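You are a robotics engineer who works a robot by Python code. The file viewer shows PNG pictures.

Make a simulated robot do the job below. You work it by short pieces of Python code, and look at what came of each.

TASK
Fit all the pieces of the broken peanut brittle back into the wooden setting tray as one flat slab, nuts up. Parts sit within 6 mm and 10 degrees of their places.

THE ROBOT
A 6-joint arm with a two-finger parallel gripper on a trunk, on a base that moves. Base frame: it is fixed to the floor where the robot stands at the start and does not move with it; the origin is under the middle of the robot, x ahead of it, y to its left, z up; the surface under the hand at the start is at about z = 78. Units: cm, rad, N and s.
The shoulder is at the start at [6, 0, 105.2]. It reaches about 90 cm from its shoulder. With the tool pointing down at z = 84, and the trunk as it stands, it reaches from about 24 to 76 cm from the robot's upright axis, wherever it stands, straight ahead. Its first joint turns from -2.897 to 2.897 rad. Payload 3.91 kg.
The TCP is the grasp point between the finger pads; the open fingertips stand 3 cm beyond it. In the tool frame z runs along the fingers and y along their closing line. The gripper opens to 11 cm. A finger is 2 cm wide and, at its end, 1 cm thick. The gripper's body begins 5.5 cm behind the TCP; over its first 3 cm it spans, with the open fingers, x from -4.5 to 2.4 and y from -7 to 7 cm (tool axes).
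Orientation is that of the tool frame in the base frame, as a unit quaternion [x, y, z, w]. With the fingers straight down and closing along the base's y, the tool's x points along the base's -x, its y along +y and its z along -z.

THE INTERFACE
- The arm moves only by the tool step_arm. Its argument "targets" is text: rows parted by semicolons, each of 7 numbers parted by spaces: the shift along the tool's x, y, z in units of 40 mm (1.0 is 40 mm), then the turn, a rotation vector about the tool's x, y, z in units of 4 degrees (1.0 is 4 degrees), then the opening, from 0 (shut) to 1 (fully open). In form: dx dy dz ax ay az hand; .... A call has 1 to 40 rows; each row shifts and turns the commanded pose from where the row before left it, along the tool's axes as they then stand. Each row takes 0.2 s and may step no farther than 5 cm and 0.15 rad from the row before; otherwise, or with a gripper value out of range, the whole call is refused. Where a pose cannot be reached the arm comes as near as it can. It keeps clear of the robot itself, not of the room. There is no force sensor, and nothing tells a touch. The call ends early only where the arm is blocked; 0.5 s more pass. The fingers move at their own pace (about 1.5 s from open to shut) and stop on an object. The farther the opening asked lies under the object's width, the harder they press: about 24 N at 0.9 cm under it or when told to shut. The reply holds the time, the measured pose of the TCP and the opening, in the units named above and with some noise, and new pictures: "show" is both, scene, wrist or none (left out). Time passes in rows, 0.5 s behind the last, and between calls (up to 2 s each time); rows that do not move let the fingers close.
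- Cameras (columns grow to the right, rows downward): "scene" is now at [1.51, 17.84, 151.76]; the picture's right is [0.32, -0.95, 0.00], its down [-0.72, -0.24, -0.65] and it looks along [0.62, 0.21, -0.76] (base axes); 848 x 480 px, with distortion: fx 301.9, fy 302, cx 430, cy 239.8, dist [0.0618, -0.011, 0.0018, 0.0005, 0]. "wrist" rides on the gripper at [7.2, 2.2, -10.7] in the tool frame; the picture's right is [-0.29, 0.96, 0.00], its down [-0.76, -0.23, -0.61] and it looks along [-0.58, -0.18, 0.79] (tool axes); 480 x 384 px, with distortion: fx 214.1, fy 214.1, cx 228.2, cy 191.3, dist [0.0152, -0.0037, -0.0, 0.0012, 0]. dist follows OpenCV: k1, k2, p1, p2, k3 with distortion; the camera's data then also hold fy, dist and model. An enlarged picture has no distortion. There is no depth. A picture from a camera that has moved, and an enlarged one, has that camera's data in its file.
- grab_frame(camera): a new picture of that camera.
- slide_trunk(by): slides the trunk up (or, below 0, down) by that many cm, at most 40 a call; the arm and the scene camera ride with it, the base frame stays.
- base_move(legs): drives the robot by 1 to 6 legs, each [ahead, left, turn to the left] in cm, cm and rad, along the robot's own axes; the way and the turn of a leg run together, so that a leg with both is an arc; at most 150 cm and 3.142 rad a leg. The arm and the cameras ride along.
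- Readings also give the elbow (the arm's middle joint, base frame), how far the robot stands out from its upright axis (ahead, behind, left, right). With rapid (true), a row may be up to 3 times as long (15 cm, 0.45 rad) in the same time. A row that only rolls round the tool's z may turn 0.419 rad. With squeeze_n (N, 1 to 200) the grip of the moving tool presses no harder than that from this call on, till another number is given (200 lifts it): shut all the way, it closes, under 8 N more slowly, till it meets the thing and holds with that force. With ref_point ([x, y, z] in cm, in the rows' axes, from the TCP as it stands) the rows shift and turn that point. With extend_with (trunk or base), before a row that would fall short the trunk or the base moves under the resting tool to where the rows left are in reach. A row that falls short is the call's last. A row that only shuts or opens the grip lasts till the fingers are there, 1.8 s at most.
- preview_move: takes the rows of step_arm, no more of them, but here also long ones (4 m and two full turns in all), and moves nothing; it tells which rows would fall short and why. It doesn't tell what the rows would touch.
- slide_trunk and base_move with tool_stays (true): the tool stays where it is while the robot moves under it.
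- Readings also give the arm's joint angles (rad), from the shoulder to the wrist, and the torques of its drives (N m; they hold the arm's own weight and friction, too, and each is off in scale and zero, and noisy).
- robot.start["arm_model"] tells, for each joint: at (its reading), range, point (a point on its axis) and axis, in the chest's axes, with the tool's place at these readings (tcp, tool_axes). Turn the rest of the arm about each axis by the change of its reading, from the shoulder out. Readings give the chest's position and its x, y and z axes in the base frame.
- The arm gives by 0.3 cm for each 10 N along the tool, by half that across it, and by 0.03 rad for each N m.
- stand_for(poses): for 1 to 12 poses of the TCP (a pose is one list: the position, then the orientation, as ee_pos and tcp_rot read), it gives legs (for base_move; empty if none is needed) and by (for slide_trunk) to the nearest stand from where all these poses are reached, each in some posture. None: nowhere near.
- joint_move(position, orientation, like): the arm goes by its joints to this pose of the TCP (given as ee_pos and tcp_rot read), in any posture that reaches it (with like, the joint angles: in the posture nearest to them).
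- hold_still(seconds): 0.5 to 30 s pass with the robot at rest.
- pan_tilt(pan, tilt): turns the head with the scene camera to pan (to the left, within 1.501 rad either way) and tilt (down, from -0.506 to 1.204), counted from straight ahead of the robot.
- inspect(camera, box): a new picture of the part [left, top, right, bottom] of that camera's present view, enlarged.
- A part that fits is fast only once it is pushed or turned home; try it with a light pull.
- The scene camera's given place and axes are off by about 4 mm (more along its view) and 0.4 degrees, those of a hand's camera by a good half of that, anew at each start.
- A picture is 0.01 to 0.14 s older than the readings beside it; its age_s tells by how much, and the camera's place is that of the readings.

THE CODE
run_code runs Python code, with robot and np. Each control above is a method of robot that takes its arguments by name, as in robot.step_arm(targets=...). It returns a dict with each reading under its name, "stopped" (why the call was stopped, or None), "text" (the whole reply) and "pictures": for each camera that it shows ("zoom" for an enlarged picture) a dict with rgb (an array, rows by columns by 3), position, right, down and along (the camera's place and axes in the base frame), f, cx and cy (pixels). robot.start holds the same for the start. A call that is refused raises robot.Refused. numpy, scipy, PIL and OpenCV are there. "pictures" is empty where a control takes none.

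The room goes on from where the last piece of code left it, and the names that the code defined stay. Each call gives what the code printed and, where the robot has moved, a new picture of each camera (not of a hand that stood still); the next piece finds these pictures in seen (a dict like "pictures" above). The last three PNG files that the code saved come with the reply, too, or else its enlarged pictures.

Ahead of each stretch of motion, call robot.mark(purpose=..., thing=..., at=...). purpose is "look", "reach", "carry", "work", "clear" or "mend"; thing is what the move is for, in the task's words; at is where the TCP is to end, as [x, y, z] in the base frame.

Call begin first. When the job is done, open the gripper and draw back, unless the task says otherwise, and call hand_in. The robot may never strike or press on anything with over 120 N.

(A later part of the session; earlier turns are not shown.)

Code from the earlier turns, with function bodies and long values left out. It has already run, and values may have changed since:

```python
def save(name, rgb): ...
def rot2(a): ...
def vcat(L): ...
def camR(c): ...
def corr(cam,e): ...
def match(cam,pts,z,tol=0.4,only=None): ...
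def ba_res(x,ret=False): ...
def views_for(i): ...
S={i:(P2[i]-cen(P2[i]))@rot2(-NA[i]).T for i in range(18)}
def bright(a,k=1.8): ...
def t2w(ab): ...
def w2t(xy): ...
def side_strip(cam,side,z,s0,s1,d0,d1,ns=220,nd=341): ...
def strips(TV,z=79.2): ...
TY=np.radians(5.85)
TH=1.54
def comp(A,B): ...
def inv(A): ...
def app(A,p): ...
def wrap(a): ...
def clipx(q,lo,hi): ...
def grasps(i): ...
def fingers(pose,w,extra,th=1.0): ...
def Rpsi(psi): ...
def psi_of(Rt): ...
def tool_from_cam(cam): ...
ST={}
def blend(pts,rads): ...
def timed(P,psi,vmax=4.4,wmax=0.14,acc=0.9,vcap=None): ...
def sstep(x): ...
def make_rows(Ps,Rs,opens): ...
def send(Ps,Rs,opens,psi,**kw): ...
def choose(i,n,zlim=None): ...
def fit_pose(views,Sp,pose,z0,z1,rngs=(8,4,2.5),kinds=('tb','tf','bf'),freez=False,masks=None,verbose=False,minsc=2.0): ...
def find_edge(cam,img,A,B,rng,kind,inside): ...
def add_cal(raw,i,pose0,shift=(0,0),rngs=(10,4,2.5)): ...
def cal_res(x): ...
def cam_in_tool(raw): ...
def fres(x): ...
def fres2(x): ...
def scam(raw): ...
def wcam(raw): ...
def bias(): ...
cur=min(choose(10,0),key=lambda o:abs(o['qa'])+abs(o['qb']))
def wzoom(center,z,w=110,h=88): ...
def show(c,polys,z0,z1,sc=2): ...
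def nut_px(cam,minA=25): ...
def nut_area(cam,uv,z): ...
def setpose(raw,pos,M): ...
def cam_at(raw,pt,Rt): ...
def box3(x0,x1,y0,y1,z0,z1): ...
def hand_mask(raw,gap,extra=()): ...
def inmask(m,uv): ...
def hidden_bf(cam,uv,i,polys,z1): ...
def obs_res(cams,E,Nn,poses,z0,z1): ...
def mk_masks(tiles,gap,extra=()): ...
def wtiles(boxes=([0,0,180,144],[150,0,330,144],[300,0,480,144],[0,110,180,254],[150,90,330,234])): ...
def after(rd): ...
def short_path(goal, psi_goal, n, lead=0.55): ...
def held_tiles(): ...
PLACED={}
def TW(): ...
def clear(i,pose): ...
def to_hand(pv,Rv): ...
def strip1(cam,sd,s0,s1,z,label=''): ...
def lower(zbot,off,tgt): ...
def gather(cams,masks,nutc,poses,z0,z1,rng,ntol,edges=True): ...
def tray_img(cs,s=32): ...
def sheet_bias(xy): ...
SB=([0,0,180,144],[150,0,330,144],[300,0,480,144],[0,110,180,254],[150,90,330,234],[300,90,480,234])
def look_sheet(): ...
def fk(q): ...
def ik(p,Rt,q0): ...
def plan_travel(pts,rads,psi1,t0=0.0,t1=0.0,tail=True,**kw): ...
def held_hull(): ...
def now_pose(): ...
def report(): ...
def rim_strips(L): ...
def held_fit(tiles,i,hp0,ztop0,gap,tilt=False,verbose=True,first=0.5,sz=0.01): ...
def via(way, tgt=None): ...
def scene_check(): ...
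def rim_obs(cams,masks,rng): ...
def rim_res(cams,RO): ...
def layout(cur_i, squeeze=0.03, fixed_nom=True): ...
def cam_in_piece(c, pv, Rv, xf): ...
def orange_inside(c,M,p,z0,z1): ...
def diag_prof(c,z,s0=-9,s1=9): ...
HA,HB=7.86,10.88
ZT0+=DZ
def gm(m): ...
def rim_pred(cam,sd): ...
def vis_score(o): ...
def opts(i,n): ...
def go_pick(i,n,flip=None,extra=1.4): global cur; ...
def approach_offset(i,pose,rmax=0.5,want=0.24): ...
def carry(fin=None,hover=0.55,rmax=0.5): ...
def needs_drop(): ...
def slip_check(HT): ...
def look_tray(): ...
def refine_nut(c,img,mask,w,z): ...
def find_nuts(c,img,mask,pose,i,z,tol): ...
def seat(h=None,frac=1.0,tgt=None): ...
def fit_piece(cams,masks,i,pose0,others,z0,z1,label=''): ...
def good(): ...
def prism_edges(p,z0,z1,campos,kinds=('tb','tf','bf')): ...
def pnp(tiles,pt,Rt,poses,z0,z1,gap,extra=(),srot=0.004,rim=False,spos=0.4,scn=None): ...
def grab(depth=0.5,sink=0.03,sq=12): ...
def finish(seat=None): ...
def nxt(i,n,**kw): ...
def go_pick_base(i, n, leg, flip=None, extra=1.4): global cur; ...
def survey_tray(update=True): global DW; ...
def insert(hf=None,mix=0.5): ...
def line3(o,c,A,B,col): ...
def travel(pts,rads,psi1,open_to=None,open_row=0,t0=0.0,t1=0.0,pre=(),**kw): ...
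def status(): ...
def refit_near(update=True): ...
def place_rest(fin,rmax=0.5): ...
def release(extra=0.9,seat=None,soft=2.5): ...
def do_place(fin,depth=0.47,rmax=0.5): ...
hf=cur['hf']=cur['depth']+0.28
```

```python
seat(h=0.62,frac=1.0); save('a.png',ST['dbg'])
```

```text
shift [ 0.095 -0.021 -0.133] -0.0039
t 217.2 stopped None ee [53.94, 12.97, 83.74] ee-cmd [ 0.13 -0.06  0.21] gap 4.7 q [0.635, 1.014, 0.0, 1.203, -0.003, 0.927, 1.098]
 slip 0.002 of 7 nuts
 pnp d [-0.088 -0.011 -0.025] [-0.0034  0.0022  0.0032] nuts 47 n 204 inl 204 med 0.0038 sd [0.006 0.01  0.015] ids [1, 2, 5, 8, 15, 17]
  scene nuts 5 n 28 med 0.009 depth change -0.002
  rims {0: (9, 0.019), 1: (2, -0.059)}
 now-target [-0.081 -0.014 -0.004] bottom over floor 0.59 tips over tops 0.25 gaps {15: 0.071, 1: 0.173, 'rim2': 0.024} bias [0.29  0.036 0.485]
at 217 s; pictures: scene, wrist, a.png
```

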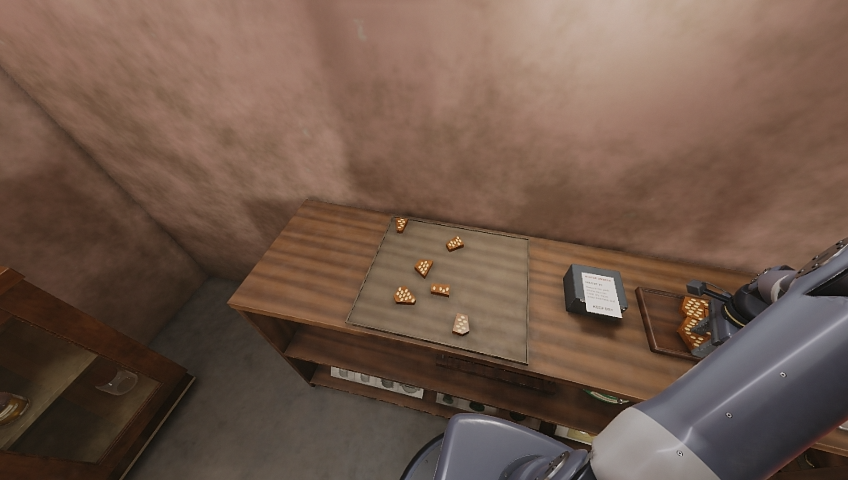

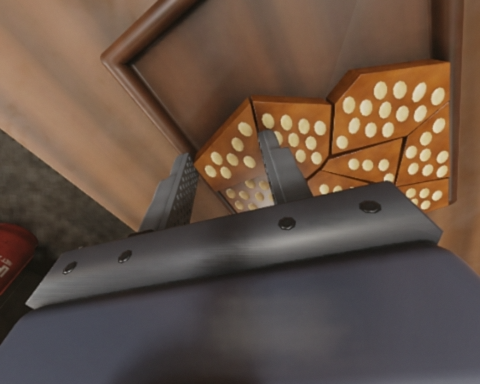

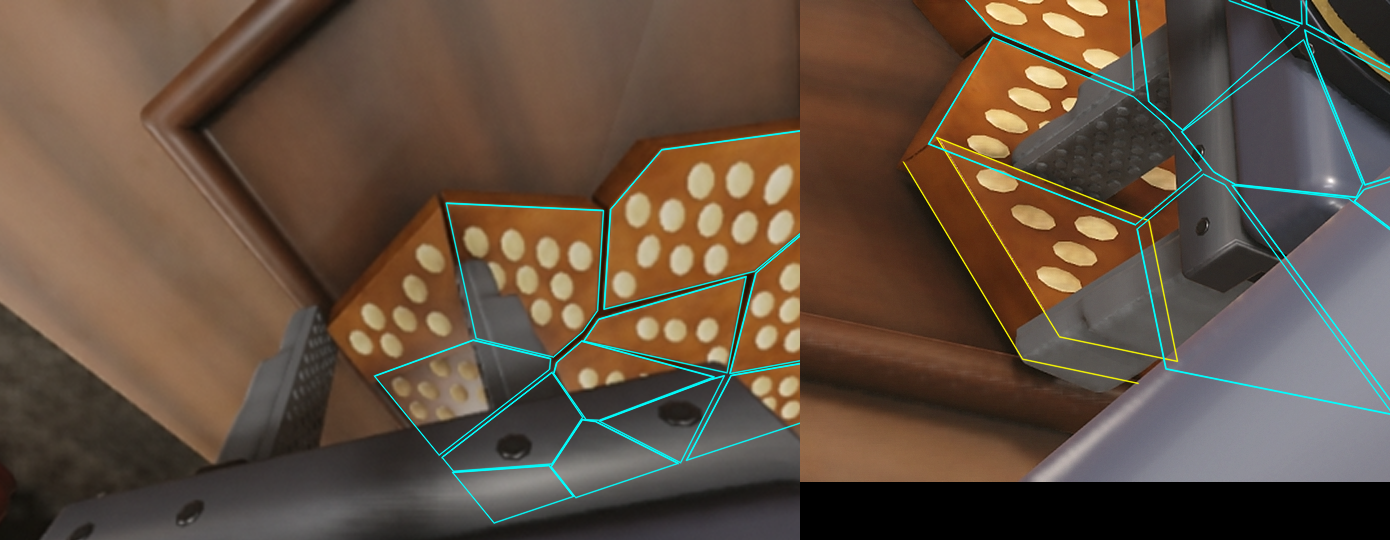

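```python
BIAS_T=np.array([0.33,0.02,0.42]); BIAS_M=np.array([0.32,0.08,0.45])
finish(); nxt(7,0)
```

```text
t 218.1 stopped None ee [53.97, 12.96, 83.7] ee-cmd [ 0.16 -0.07  0.17] gap 5.7 q [0.634, 1.018, 0.0, 1.199, -0.003, 0.929, 1.1]
 after release [ 0.014 -0.074  0.004] 12 88 73 True
 option [54.62 80.24 -2.09] [65.9  16.53 -0.33] q7 2.76 -0.14 vis 60 camwall 7.4
 option [54.62 80.24  1.05] [65.9  16.53 -3.48] q7 -0.38 3.0 vis 45 camwall -3.7
rows 25
t 224.2 stopped None ee [54.38, 80.1, 84.56] ee-cmd [-0.24 -0.1   0.02] gap 6.94 q [-0.663, 1.044, 0.0, 1.107, -0.003, 0.995, 2.758]
 pnp d [-0.087 -0.085  0.039] [-0.0033  0.002   0.0025] nuts 22 n 135 inl 135 med 0.0065 sd [0.008 0.01  0.006] ids [3, 7, 11, 12]
 piece 7 [0.003 0.002 0.002] 10 60 60 True
 finger room (np.float64(4.39), 11)
 scene shift [-0.001  0.006]
 tray 1 moved [-0.042  0.006  0.001] 18 90 90 True
 tray 14 moved [0.044 0.085 0.   ] 13 84 78 True
 gaps 14 {15: 0.099, 1: 0.08, 'rim2': 0.094}
{10: [-0.15, -0.15, 0.0], 13: [-0.06, -0.01, 0.0], 4: [-0.01, -0.12, -0.0], 6: [-0.17, -0.22, 0.0], 9: [0.01, -0.11, 0.0], 5: [-0.07, -0.32, 0.01], 15: [-0.04, -0.08, 0.0], 2: [0.04, -0.14, 0.01], 17: [-0.08, -0.27, 0.05], 8: [0.01, -0.22, 0.0], 1: [-0.09, -0.14, 0.0], 14: [-0.02, -0.13, -0.0]}
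at 224 s; pictures: scene, wrist, a.png
```

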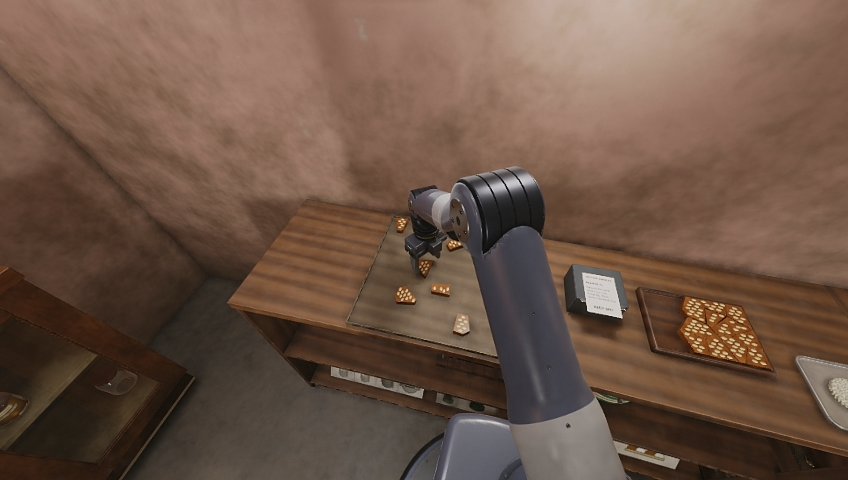

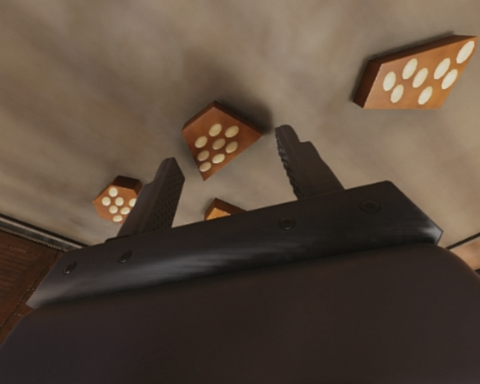

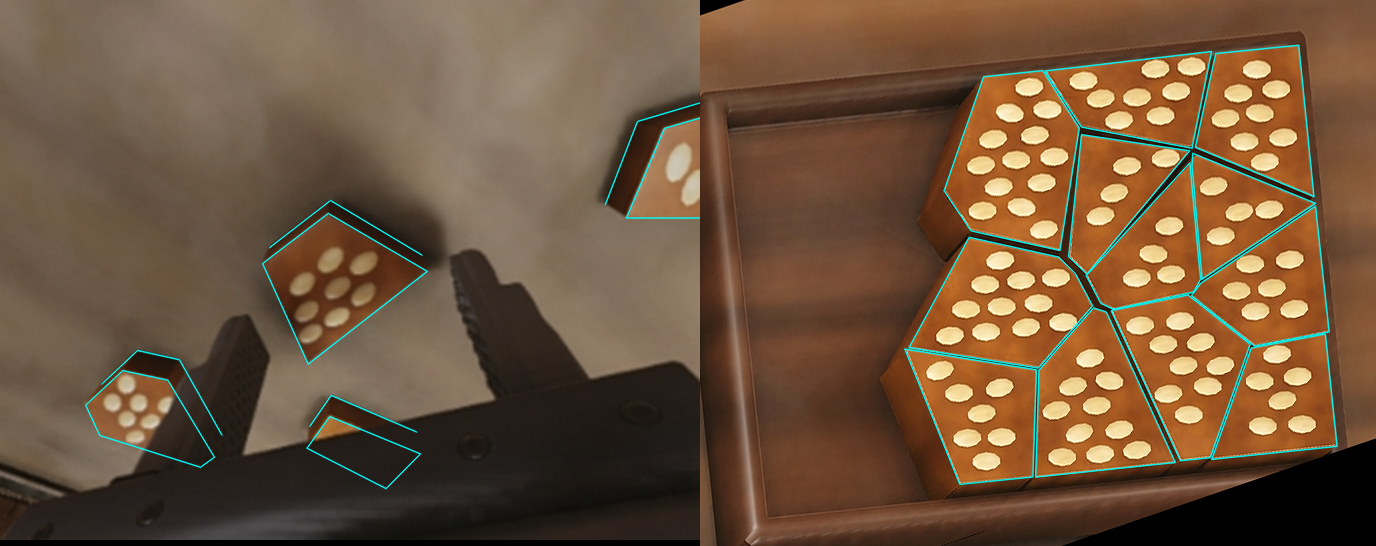

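```python
do_place((0.02,-0.22),depth=0.48,rmax=0.6)
```

```text
t 226.4 stopped None ee [54.46, 80.23, 82.8] ee-cmd [-0.25 -0.06 -0.06] gap 5.49 q [-0.667, 1.077, 0.0, 1.1, -0.009, 0.967, 2.763]
 pnp d [-0.015  0.127  0.025] [-0.004   0.0006  0.0025] nuts 13 n 69 inl 69 med 0.0071 sd [0.018 0.015 0.009] ids [3, 11]
 held d [ 0.043 -0.008 -0.006 -0.004  0.     0.   ] depth 0.421 nuts 16 n 77 inl 76 med 0.006
 width 5.56 gap 5.49
target [ 0.02 -0.22  0.  ] {8: 0.148, 'rim0': 0.109} entry [-0.17  0.19] {8: 0.248, 'rim0': 0.275}
rows 25
t 232.5 stopped None ee [65.45, 16.48, 85.41] ee-cmd [ 0.06 -0.    0.4 ] gap 5.49 q [0.48, 1.185, 0.0, 0.782, -0.005, 1.175, -0.152]
 slip 0.003 of 8 nuts
 pnp d [0.001 0.049 0.046] [-0.0059  0.0044  0.0024] nuts 57 n 303 inl 302 med 0.0058 sd [0.008 0.006 0.013] ids [1, 2, 4, 5, 6, 8, 9, 10, 13, 14, 15, 17]
  scene nuts 8 n 36 med 0.011 depth change -0.001
  rims {1: (4, -0.04)}
 now-target [-0.193  0.201  0.002] bottom over floor 2.14 tips over tops 1.72 gaps {8: 0.262, 'rim0': 0.283} bias [0.331 0.069 0.466]
 shift [ 0.204 -0.203 -1.451] -0.0024
t 234.2 stopped None ee [65.67, 16.16, 83.88] ee-cmd [ 0.08 -0.12  0.32] gap 5.49 q [0.482, 1.216, 0.0, 0.766, -0.005, 1.161, -0.154]
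 slip 0.002 of 8 nuts
 pnp d [-0.07   0.049 -0.024] [-0.0059  0.0036  0.0051] nuts 53 n 286 inl 285 med 0.0061 sd [0.007 0.006 0.012] ids [1, 2, 4, 5, 6, 8, 9, 10, 14, 15, 17]
  scene nuts 8 n 39 med 0.011 depth change 0.0
  rims {0: (5, 0.01), 1: (5, -0.04)}
 now-target [-0.063  0.053  0.003] bottom over floor 0.67 tips over tops 0.24 gaps {8: 0.164, 'rim0': 0.166} bias [0.255 0.124 0.442]
at 234 s; pictures: scene, wrist, a.png
```

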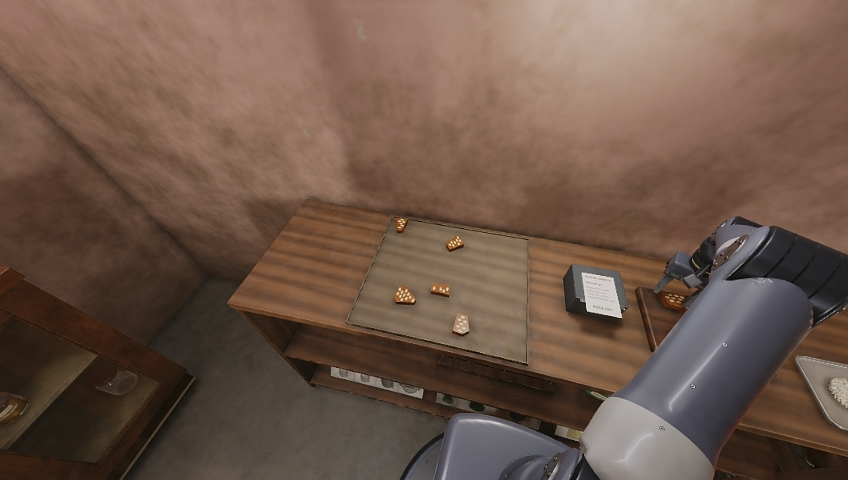

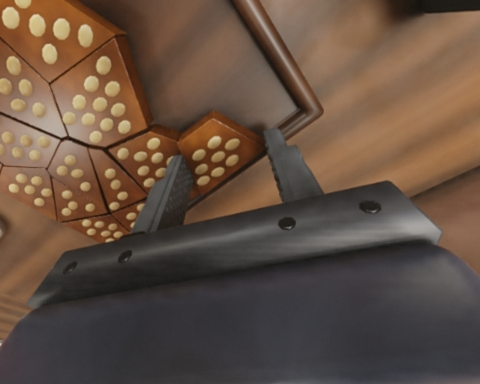

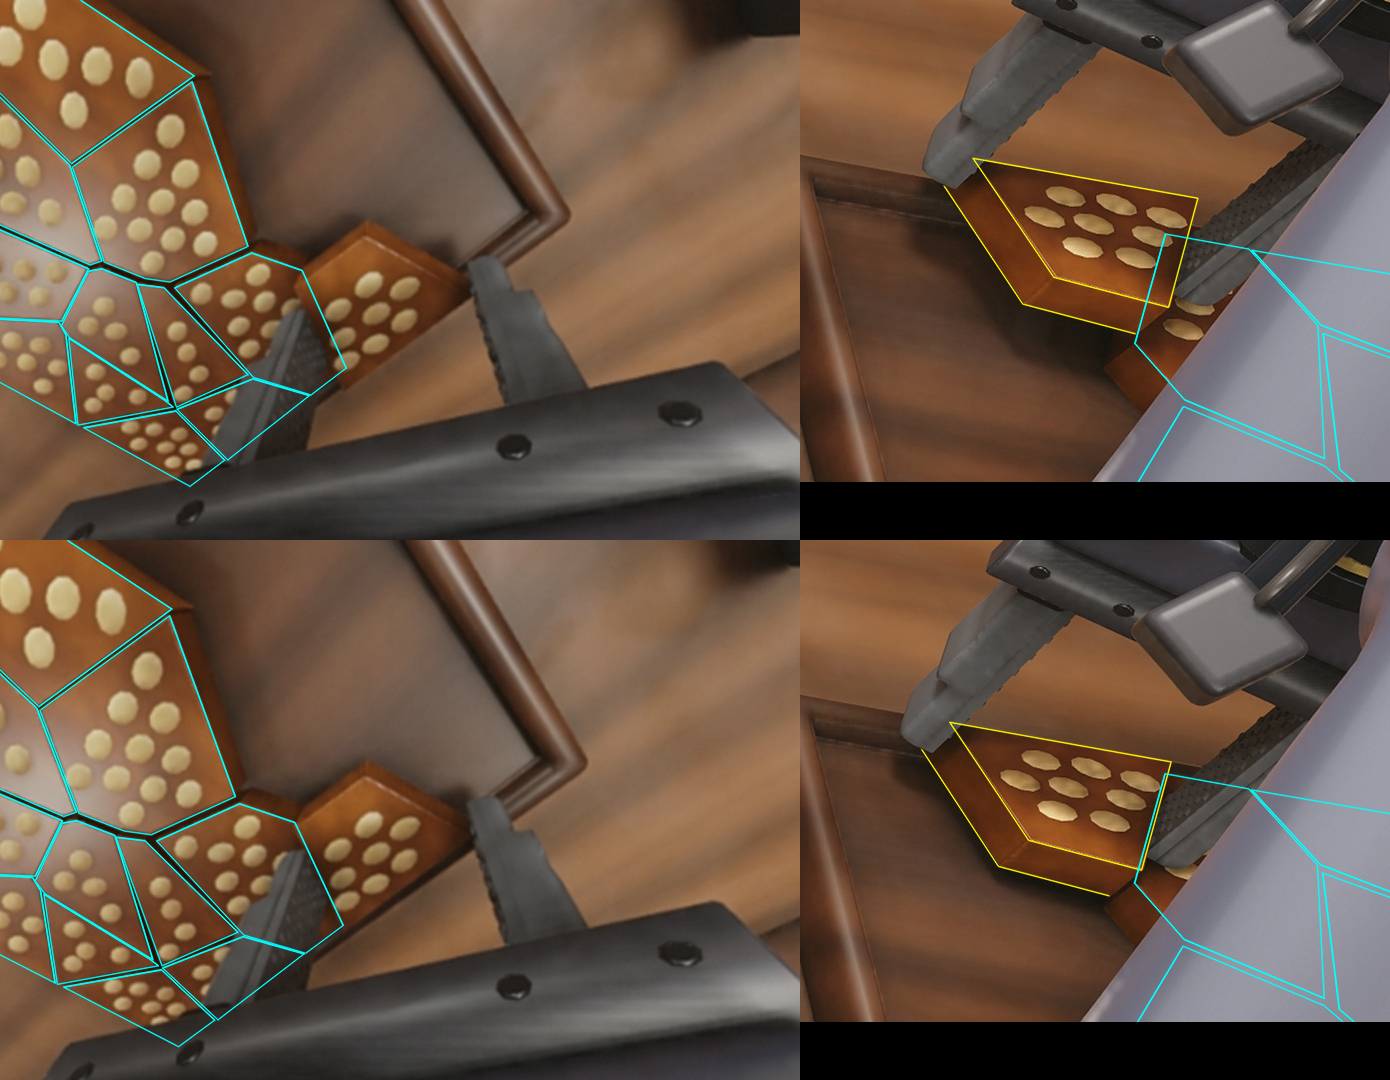

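```python
finish(); nxt(11,0)
```

```text
t 235.1 stopped None ee [65.64, 16.14, 83.88] ee-cmd [ 0.05 -0.14  0.32] gap 6.46 q [0.482, 1.218, 0.0, 0.764, -0.007, 1.164, -0.154]
 after release [ 0.054 -0.039  0.007] 17 99 99 True
 option [43.79 82.64 -1.3 ] [60.55 15.79 -2.76] q7 2.14 2.24 vis 52 camwall -10.2
 option [43.79 82.64  1.84] [60.55 15.79  0.38] q7 -1.0 -0.9 vis 71 camwall -7.1
rows 25
t 241.0 stopped None ee [43.42, 82.46, 84.63] ee-cmd [-0.38 -0.16  0.09] gap 6.46 q [-0.836, 0.915, 0.0, 1.381, 0.0, 0.853, 2.142]
 pnp d [-0.189  0.054  0.122] [-0.0041  0.0004  0.0032] nuts 13 n 62 inl 62 med 0.0039 sd [0.018 0.017 0.025] ids [11]
 piece 11 [ 0. -0. -0.] 13 62 62 True
 finger room (np.float64(6.02), 12)
 scene shift [ 0.002 -0.01 ]
 tray 7 moved [-0.008 -0.083  0.001] 16 84 84 True
 gaps 7 {8: 0.066, 'rim0': 0.101}
{10: [-0.15, -0.15, 0.0], 13: [-0.06, -0.01, 0.0], 4: [-0.01, -0.11, -0.0], 6: [-0.17, -0.22, 0.0], 9: [0.01, -0.11, 0.0], 5: [-0.07, -0.32, 0.01], 15: [-0.04, -0.08, 0.0], 2: [0.04, -0.14, 0.01], 17: [-0.08, -0.27, 0.05], 8: [0.01, -0.22, 0.0], 1: [-0.08, -0.14, 0.0], 14: [-0.02, -0.13, -0.0], 7: [-0.0, -0.29, 0.01]}
at 241 s; pictures: scene, wrist, a.png
```

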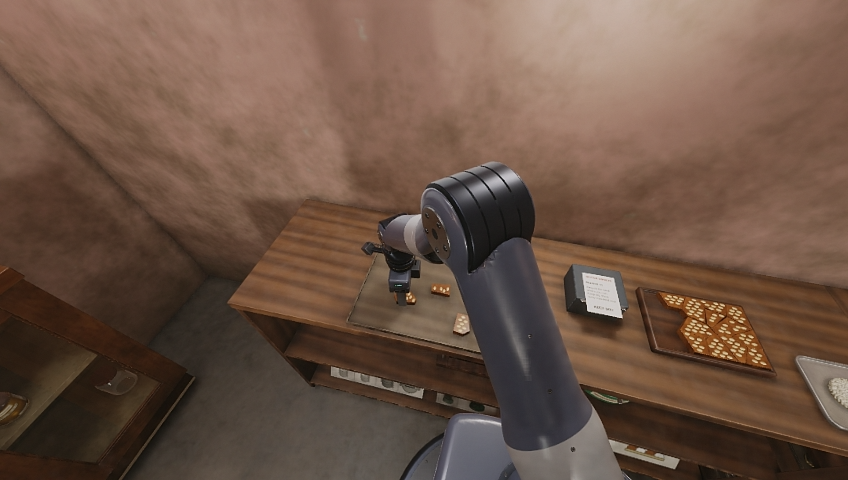

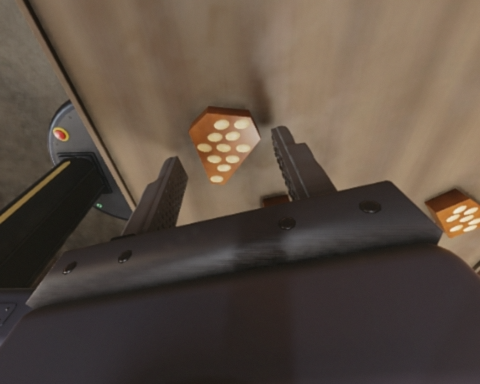

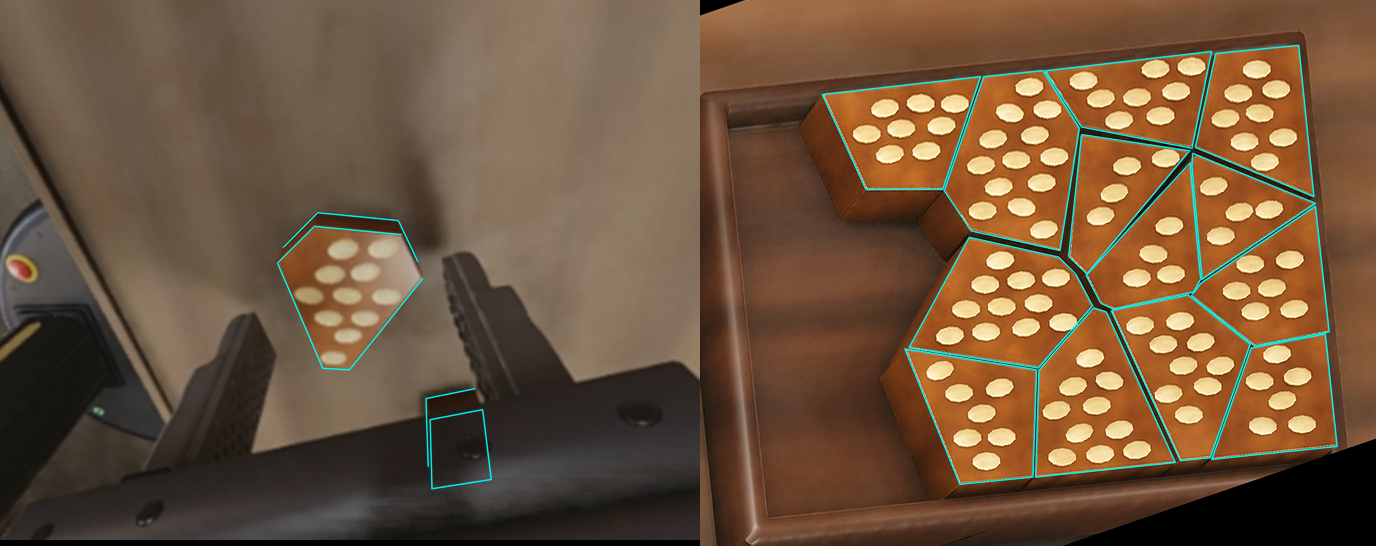

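```python
def approach_offset(i,pose,rmax=0.5,want=0.26):
    best=(-9,np.zeros(3))
    for r_ in np.arange(0,rmax+0.01,0.05):
        for a in (np.arange(0,6.28,0.1) if r_ else [0]):
            d=r_*np.array([np.cos(a),np.sin(a)]); c=min(list(clear(i,pose+np.r_[d,0]).values())+[want])-0.05*r_
            if c>best[0]: best=(c,d)
    return best[1]
do_place((0.0,-0.22),depth=0.5,rmax=0.6)
```

```text
t 243.5 stopped None ee [43.77, 82.31, 82.74] ee-cmd [-0.22 -0.26 -0.01] gap 4.79 q [-0.833, 0.951, 0.0, 1.379, -0.007, 0.815, 2.143]
 pnp d [0. 0. 0.] [0. 0. 0.] nuts 0 n 0 inl 0 med None sd [0.4 0.4 0.4] ids []
 held d [-0.169 -0.004 -0.002 -0.009 -0.     0.   ] depth 0.491 nuts 20 n 78 inl 78 med 0.0029
 width 4.86 gap 4.79
target [-0.   -0.22  0.  ] {8: 0.157, 1: 0.124, 14: 0.103, 7: 0.138} entry [-0.09  0.39] {8: 0.543, 1: 0.395, 14: 0.277, 7: 0.271}
rows 26
t 249.5 stopped None ee [59.92, 15.78, 85.22] ee-cmd [-0.04 -0.08  0.27] gap 4.79 q [0.534, 1.066, 0.0, 1.033, -0.007, 1.042, 2.234]
 slip 0.003 of 11 nuts
 pnp d [-0.147 -0.145  0.042] [-0.0015  0.0069 -0.0018] nuts 62 n 322 inl 311 med 0.0053 sd [0.007 0.004 0.011] ids [1, 2, 4, 5, 6, 7, 8, 9, 10, 14, 15, 17]
  scene nuts 4 n 26 med 0.011 depth change -0.0
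  rims {0: (3, 0.029), 1: (8, -0.021)}
 now-target [-0.293  0.23  -0.002] bottom over floor 2.13 tips over tops 1.64 gaps {8: 0.513, 1: 0.184, 14: 0.066, 7: 0.442} bias [ 0.183 -0.125  0.462]
 shift [ 0.231 -0.331 -1.371] 0.0018
t 251.2 stopped None ee [60.1, 15.45, 83.8] ee-cmd [-0.09 -0.08  0.23] gap 4.79 q [0.536, 1.098, 0.0, 1.019, -0.007, 1.026, 2.232]
 slip 0.003 of 11 nuts
 pnp d [-0.126  0.09  -0.03 ] [-0.0012  0.0053 -0.0037] nuts 61 n 285 inl 274 med 0.0045 sd [0.007 0.004 0.01 ] ids [1, 2, 4, 5, 6, 7, 8, 10, 14, 15, 17]
  scene nuts 4 n 27 med 0.007 depth change -0.0
  rims {0: (6, 0.039), 1: (8, -0.012)}
 now-target [-0.116  0.091 -0.002] bottom over floor 0.73 tips over tops 0.24 gaps {8: 0.298, 1: 0.149, 14: 0.031, 7: 0.261} bias [0.125 0.067 0.432]
at 251 s; pictures: scene, wrist, a.png
```

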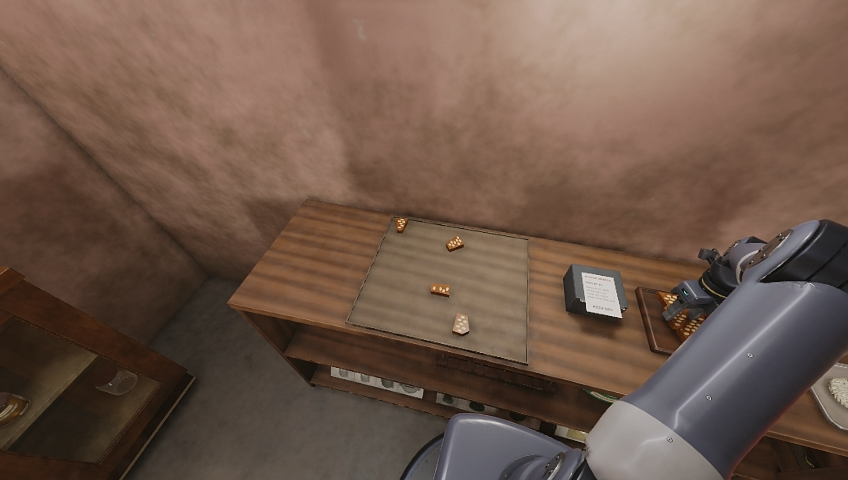

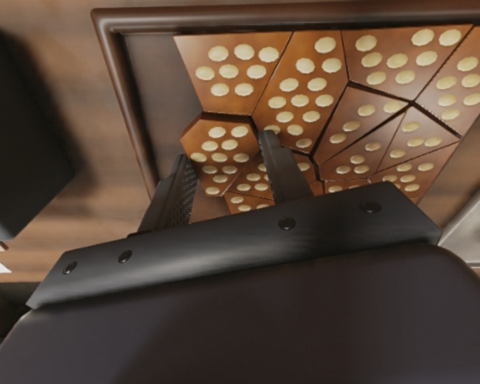

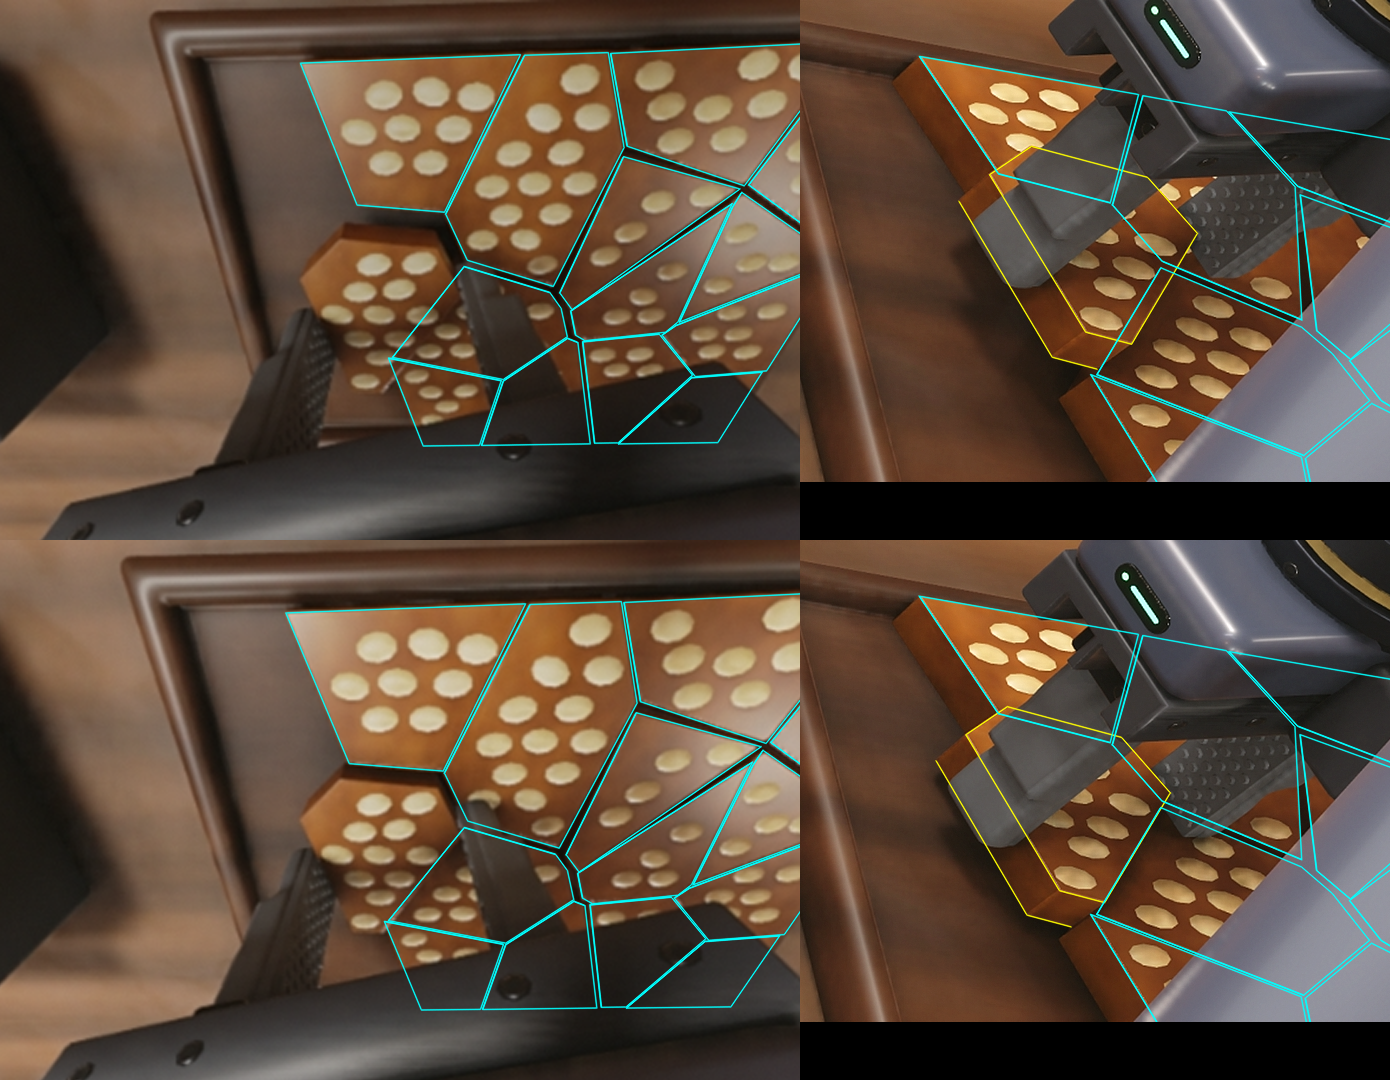

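```python
BIAS_T=np.array([0.27,0.0,0.44]); BIAS_M=np.array([0.25,0.08,0.44])
finish(seat=0.75); nxt(16,0)
```

```text
seat [ 0.12  -0.091  0.02 ]
t 252.3 stopped None ee [60.3, 15.35, 83.96] ee-cmd [-0.01 -0.09  0.36] gap 5.74 q [0.538, 1.101, 0.0, 1.007, -0.007, 1.037, 2.222]
 after release [0.059 0.056 0.007] 23 88 88 True
 option [40.56 66.   -1.57] [64.13 20.21 -1.5 ] q7 2.17 1.07 vis 4 camwall -12.6
 option [40.56 66.    1.57] [64.13 20.21  1.64] q7 -0.97 -2.07 vis 28 camwall -14.6
rows 40
t 261.2 stopped None ee [40.3, 65.82, 84.76] ee-cmd [-0.2  -0.18  0.22] gap 6.54 q [-0.597, 0.691, 0.0, 1.876, -0.007, 0.579, -0.962]
 pnp d [-0.083 -0.063  0.246] [-0.0015  0.0023 -0.0019] nuts 7 n 56 inl 55 med 0.0031 sd [0.01  0.019 0.03 ] ids [3, 16]
 piece 16 [ 0.     0.    -0.001] 7 55 54 True
 finger room (np.float64(4.19), 12)
 scene shift [-0.01   0.004]
 tray 11 moved [-0.036 -0.086  0.009] 18 88 86 True
 gaps 11 {8: 0.116, 1: 0.076, 14: 0.132, 7: 0.123}
{10: [-0.15, -0.15, 0.01], 13: [-0.06, -0.01, 0.0], 4: [-0.01, -0.11, -0.0], 6: [-0.17, -0.22, 0.0], 9: [0.01, -0.11, 0.0], 5: [-0.07, -0.32, 0.01], 15: [-0.04, -0.08, 0.0], 2: [0.04, -0.14, 0.01], 17: [-0.08, -0.27, 0.05], 8: [0.01, -0.22, 0.0], 1: [-0.09, -0.14, 0.0], 14: [-0.02, -0.13, -0.0], 7: [-0.0, -0.29, 0.01], 11: [0.02, -0.25, 0.01]}
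at 261 s; pictures: scene, wrist, a.png
```

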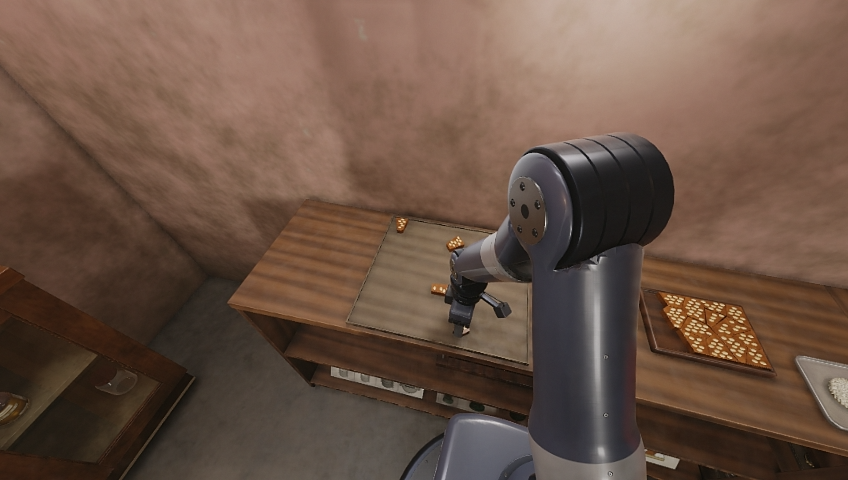

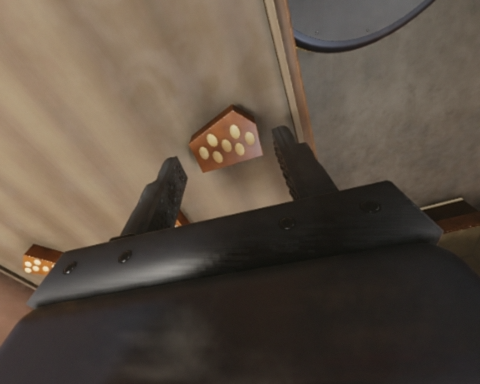

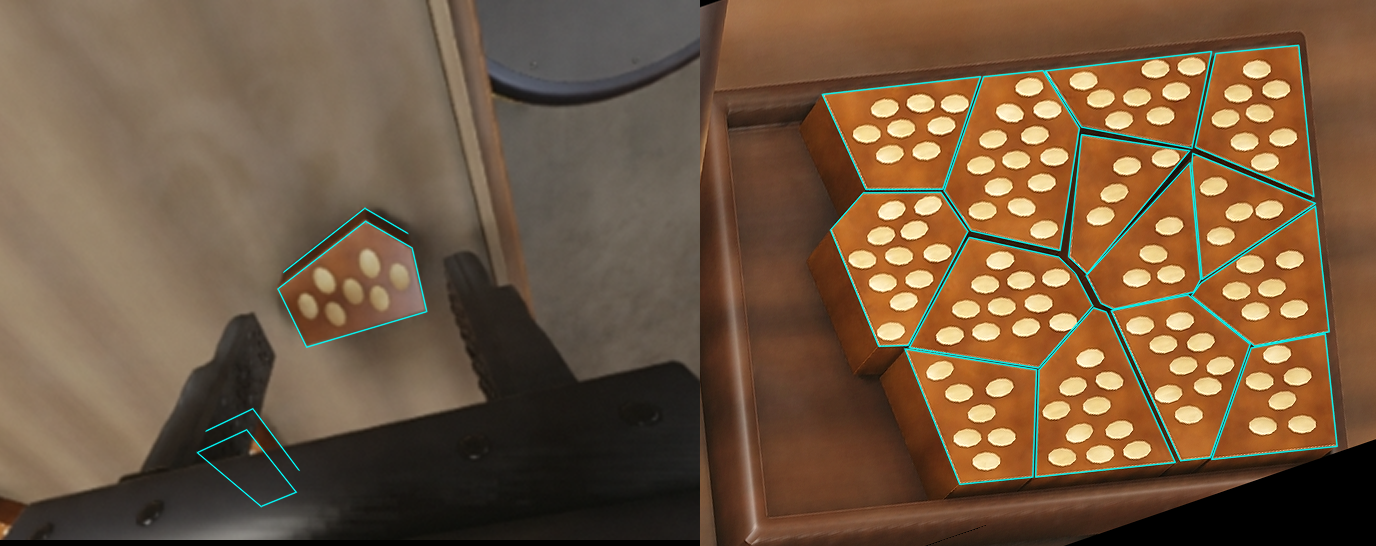

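```python
HB_save=HB
ok=grab(0.45); assert abs(cur['gap']-cur['w'])<0.25 and cur['depth']>0.26
carry(fin=(0.03,-0.1),rmax=0.4); save('a.png',ST['dbg']); print(needs_drop())
```

```text
t 263.2 stopped None ee [40.44, 66.03, 82.83] ee-cmd [-0.14 -0.03  0.15] gap 5.07 q [-0.595, 0.749, 0.0, 1.866, 0.002, 0.534, -0.981]
 pnp d [0. 0. 0.] [0. 0. 0.] nuts 0 n 0 inl 0 med None sd [0.4 0.4 0.4] ids []
 held d [-0.042 -0.033 -0.007  0.077  0.    -0.   ] depth 0.527 nuts 12 n 63 inl 63 med 0.0036
 width 5.14 gap 5.07
target [ 0.03 -0.1   0.  ] {7: 0.292, 11: 0.242, 'rim0': 0.098, 'rim1': 0.237} entry [-0.09  0.03] {7: 0.354, 11: 0.195, 'rim0': 0.193, 'rim1': 0.203}
rows 22
t 268.4 stopped None ee [63.74, 20.07, 85.22] ee-cmd [-0.03 -0.11  0.33] gap 5.07 q [0.44, 1.101, 0.0, 0.962, -0.003, 1.075, -2.08]
 slip 0.009 of 6 nuts
 pnp d [ 0.012 -0.127  0.065] [-0.0001  0.0042 -0.0026] nuts 32 n 130 inl 128 med 0.0055 sd [0.011 0.013 0.015] ids [1, 7, 8, 11, 14]
  scene nuts 5 n 30 med 0.008 depth change 0.026
  rims {0: (11, 0.02), 1: (7, -0.041), 2: (4, -0.01)}
 now-target [-0.099 -0.117 -0.003] bottom over floor 2.18 tips over tops 1.63 gaps {7: 0.223, 11: 0.082, 'rim0': 0.211, 'rim1': 0.336} bias [ 0.282 -0.127  0.505]
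False
at 268 s; pictures: scene, wrist, a.png
```

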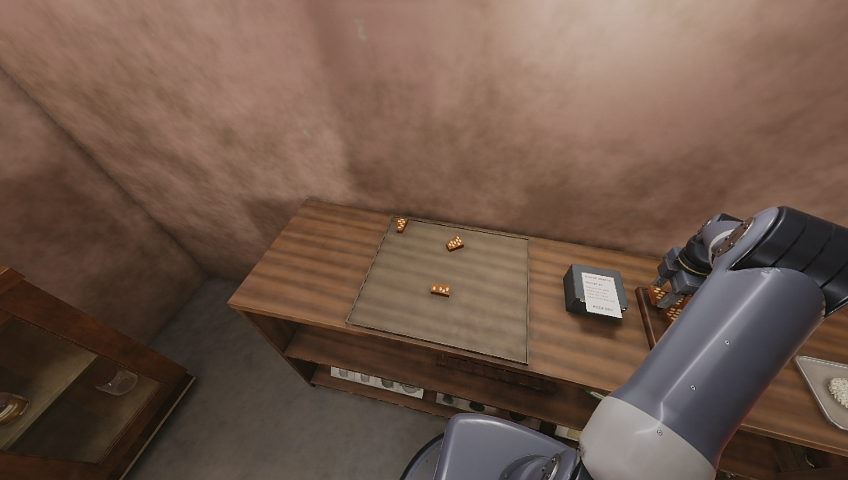

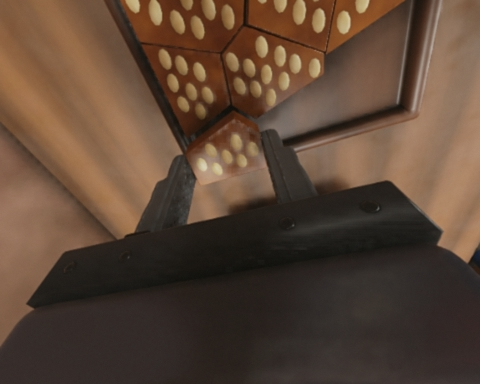

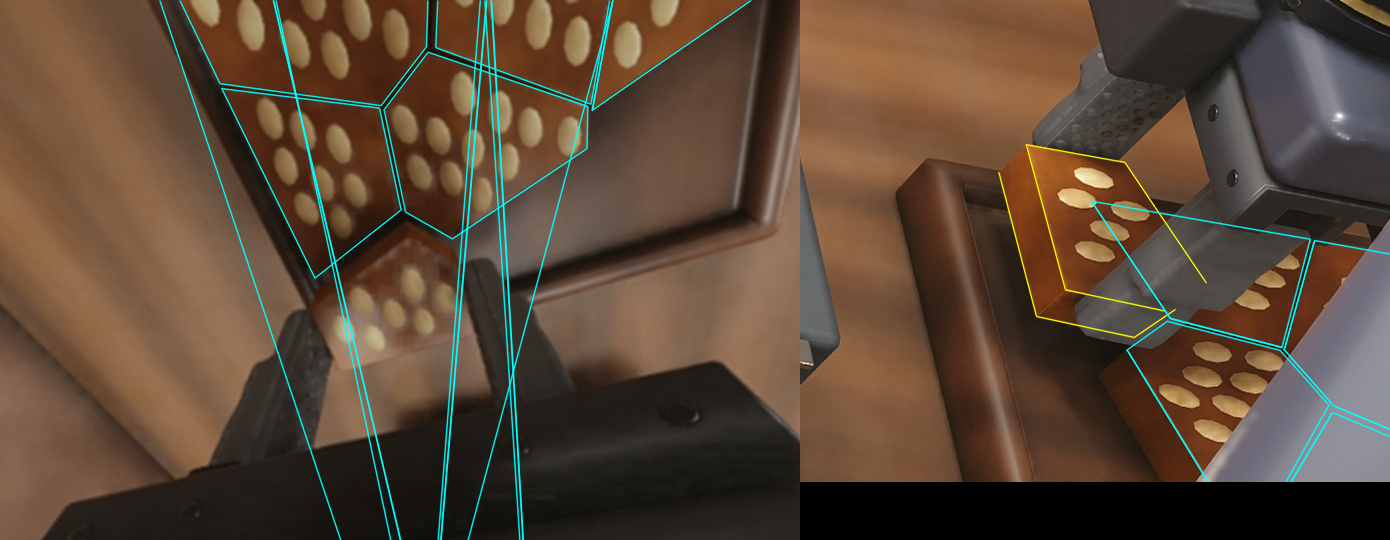

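```python
def two_level(e1,e2,hf,mix=0.6,hmid=1.22,need=0.1):
    b=(ST['pv']-ST['p']); ff=-(mix*(BIAS_M[:2]-b[:2]))@rot2(TY); h0=cur['zb']-ZT0; e1=np.array(e1); e2=np.array(e2); cur['hf']=hf
    (top,_),(bot,_)=now_pose(); n0=((top+bot)/2-cur['tgt'])[:2]@rot2(TY)
    print(' level 1 gaps',clear(cur['i'],cur['tgt']+np.r_[rot2(TY)@e1,0]),'level 2',clear(cur['i'],cur['tgt']+np.r_[rot2(TY)@e2,0]))
    via([(*(n0+0.6*(e1-n0)),h0-0.1),(*(e1+0.3*ff),min(h0-0.25,1.85)),(*(e1+0.6*ff),1.55),(*((e1+e2)/2+ff),hmid+0.08),(*(e2+ff),hmid)])
    ST['pv']=ST['pv']-np.r_[rot2(TY)@ff,0]; look_tray(); cur['e2']=e2
def finish_down(e2=None):
    e2=cur['e2'] if e2 is None else np.array(e2); hf=cur['hf']; h0=cur['zb']-ZT0; hm=max(hf,0.7)
    via([(*e2,h0-0.1),(*e2,0.9),(*(e2*0.8),hm),(*(e2*0.3),(hm+hf)/2),(0,0,hf)]); look_tray()
def report():
    (top,zt_),(bot,zb_)=now_pose(); d=top-cur['tgt']; d[2]=wrap(d[2]); cur['now']=top; cur['zb']=zb_; cur['gaps']=clear(cur['i'],bot)
    print(' now-target (a,b)',np.round(d[:2]@rot2(TY),3),round(d[2],3),'bottom over floor',round(zb_-ZT0,2),'tips over tops',round(ST['pv'][2]-3-ZT0-TH,2),'gaps',cur['gaps'],'bias',np.round(ST['pv']-ST['p'],3))
    w=cam_at(ST['cam'],ST['pv'],ST['Rv']); L=[app(p,S[j]) for j,p in PLACED.items()]
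    L=[p for p in L if ((np.c_[p,np.full(len(p),ZT0+TH)]-w['position'])@w['along']).min()>7]
    ST['dbg']=show(w,L,ZT0+TH-0.001,ZT0+TH)[0][:540,60:860]
two_level((-0.03,0.07),(-0.1,0.0),0.25); d1=ST['dbg']; save('a.png',d1)
assert good() and min(v for k,v in cur['gaps'].items() if isinstance(k,str))>0.1
finish_down(); save('a.png',vcat([d1,ST['dbg']]))
```

```text
level 1 gaps {7: 0.368, 11: 0.267, 'rim0': 0.128, 'rim1': 0.167} level 2 {7: 0.324, 11: 0.168, 'rim0': 0.198, 'rim1': 0.237}
 shift [ 0.021 -0.017 -0.962] 0.0026
t 269.7 stopped None ee [63.83, 19.99, 84.35] ee-cmd [ 0.04 -0.17  0.42] gap 5.07 q [0.44, 1.117, 0.0, 0.962, -0.003, 1.059, -2.089]
 slip 0.007 of 6 nuts
 pnp d [ 0.006 -0.011 -0.075] [0.0008 0.0038 0.0036] nuts 32 n 127 inl 127 med 0.0053 sd [0.01  0.009 0.013] ids [1, 7, 8, 11, 14]
  scene nuts 5 n 28 med 0.007 depth change -0.001
  rims {0: (9, 0.02), 1: (5, -0.04), 2: (4, -0.006)}
 now-target (a,b) [-0.09  -0.009] 0.006 bottom over floor 1.14 tips over tops 0.59 gaps {7: 0.328, 11: 0.172, 'rim0': 0.187, 'rim1': 0.239} bias [ 0.269 -0.014  0.43 ]
 shift [ 0.092  0.017 -0.894] -0.0062
t 271.1 stopped None ee [63.9, 20.22, 83.22] ee-cmd [0.02 0.04 0.19] gap 5.07 q [0.44, 1.136, 0.0, 0.958, -0.003, 1.047, -2.079]
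 slip 0.007 of 6 nuts
 pnp d [-0.083 -0.106 -0.054] [ 0.0009  0.0051 -0.0002] nuts 31 n 122 inl 122 med 0.006 sd [0.009 0.007 0.012] ids [1, 7, 8, 11, 14]
  scene nuts 5 n 26 med 0.004 depth change 0.002
  rims {0: (8, 0.015), 1: (7, -0.031), 2: (3, -0.004)}
 now-target (a,b) [-0.095 -0.098] -0.004 bottom over floor 0.2 tips over tops -0.36 gaps {7: 0.225, 11: 0.098, 'rim0': 0.195, 'rim1': 0.323} bias [ 0.185 -0.119  0.376]
at 271 s; pictures: scene, wrist, a.png
```

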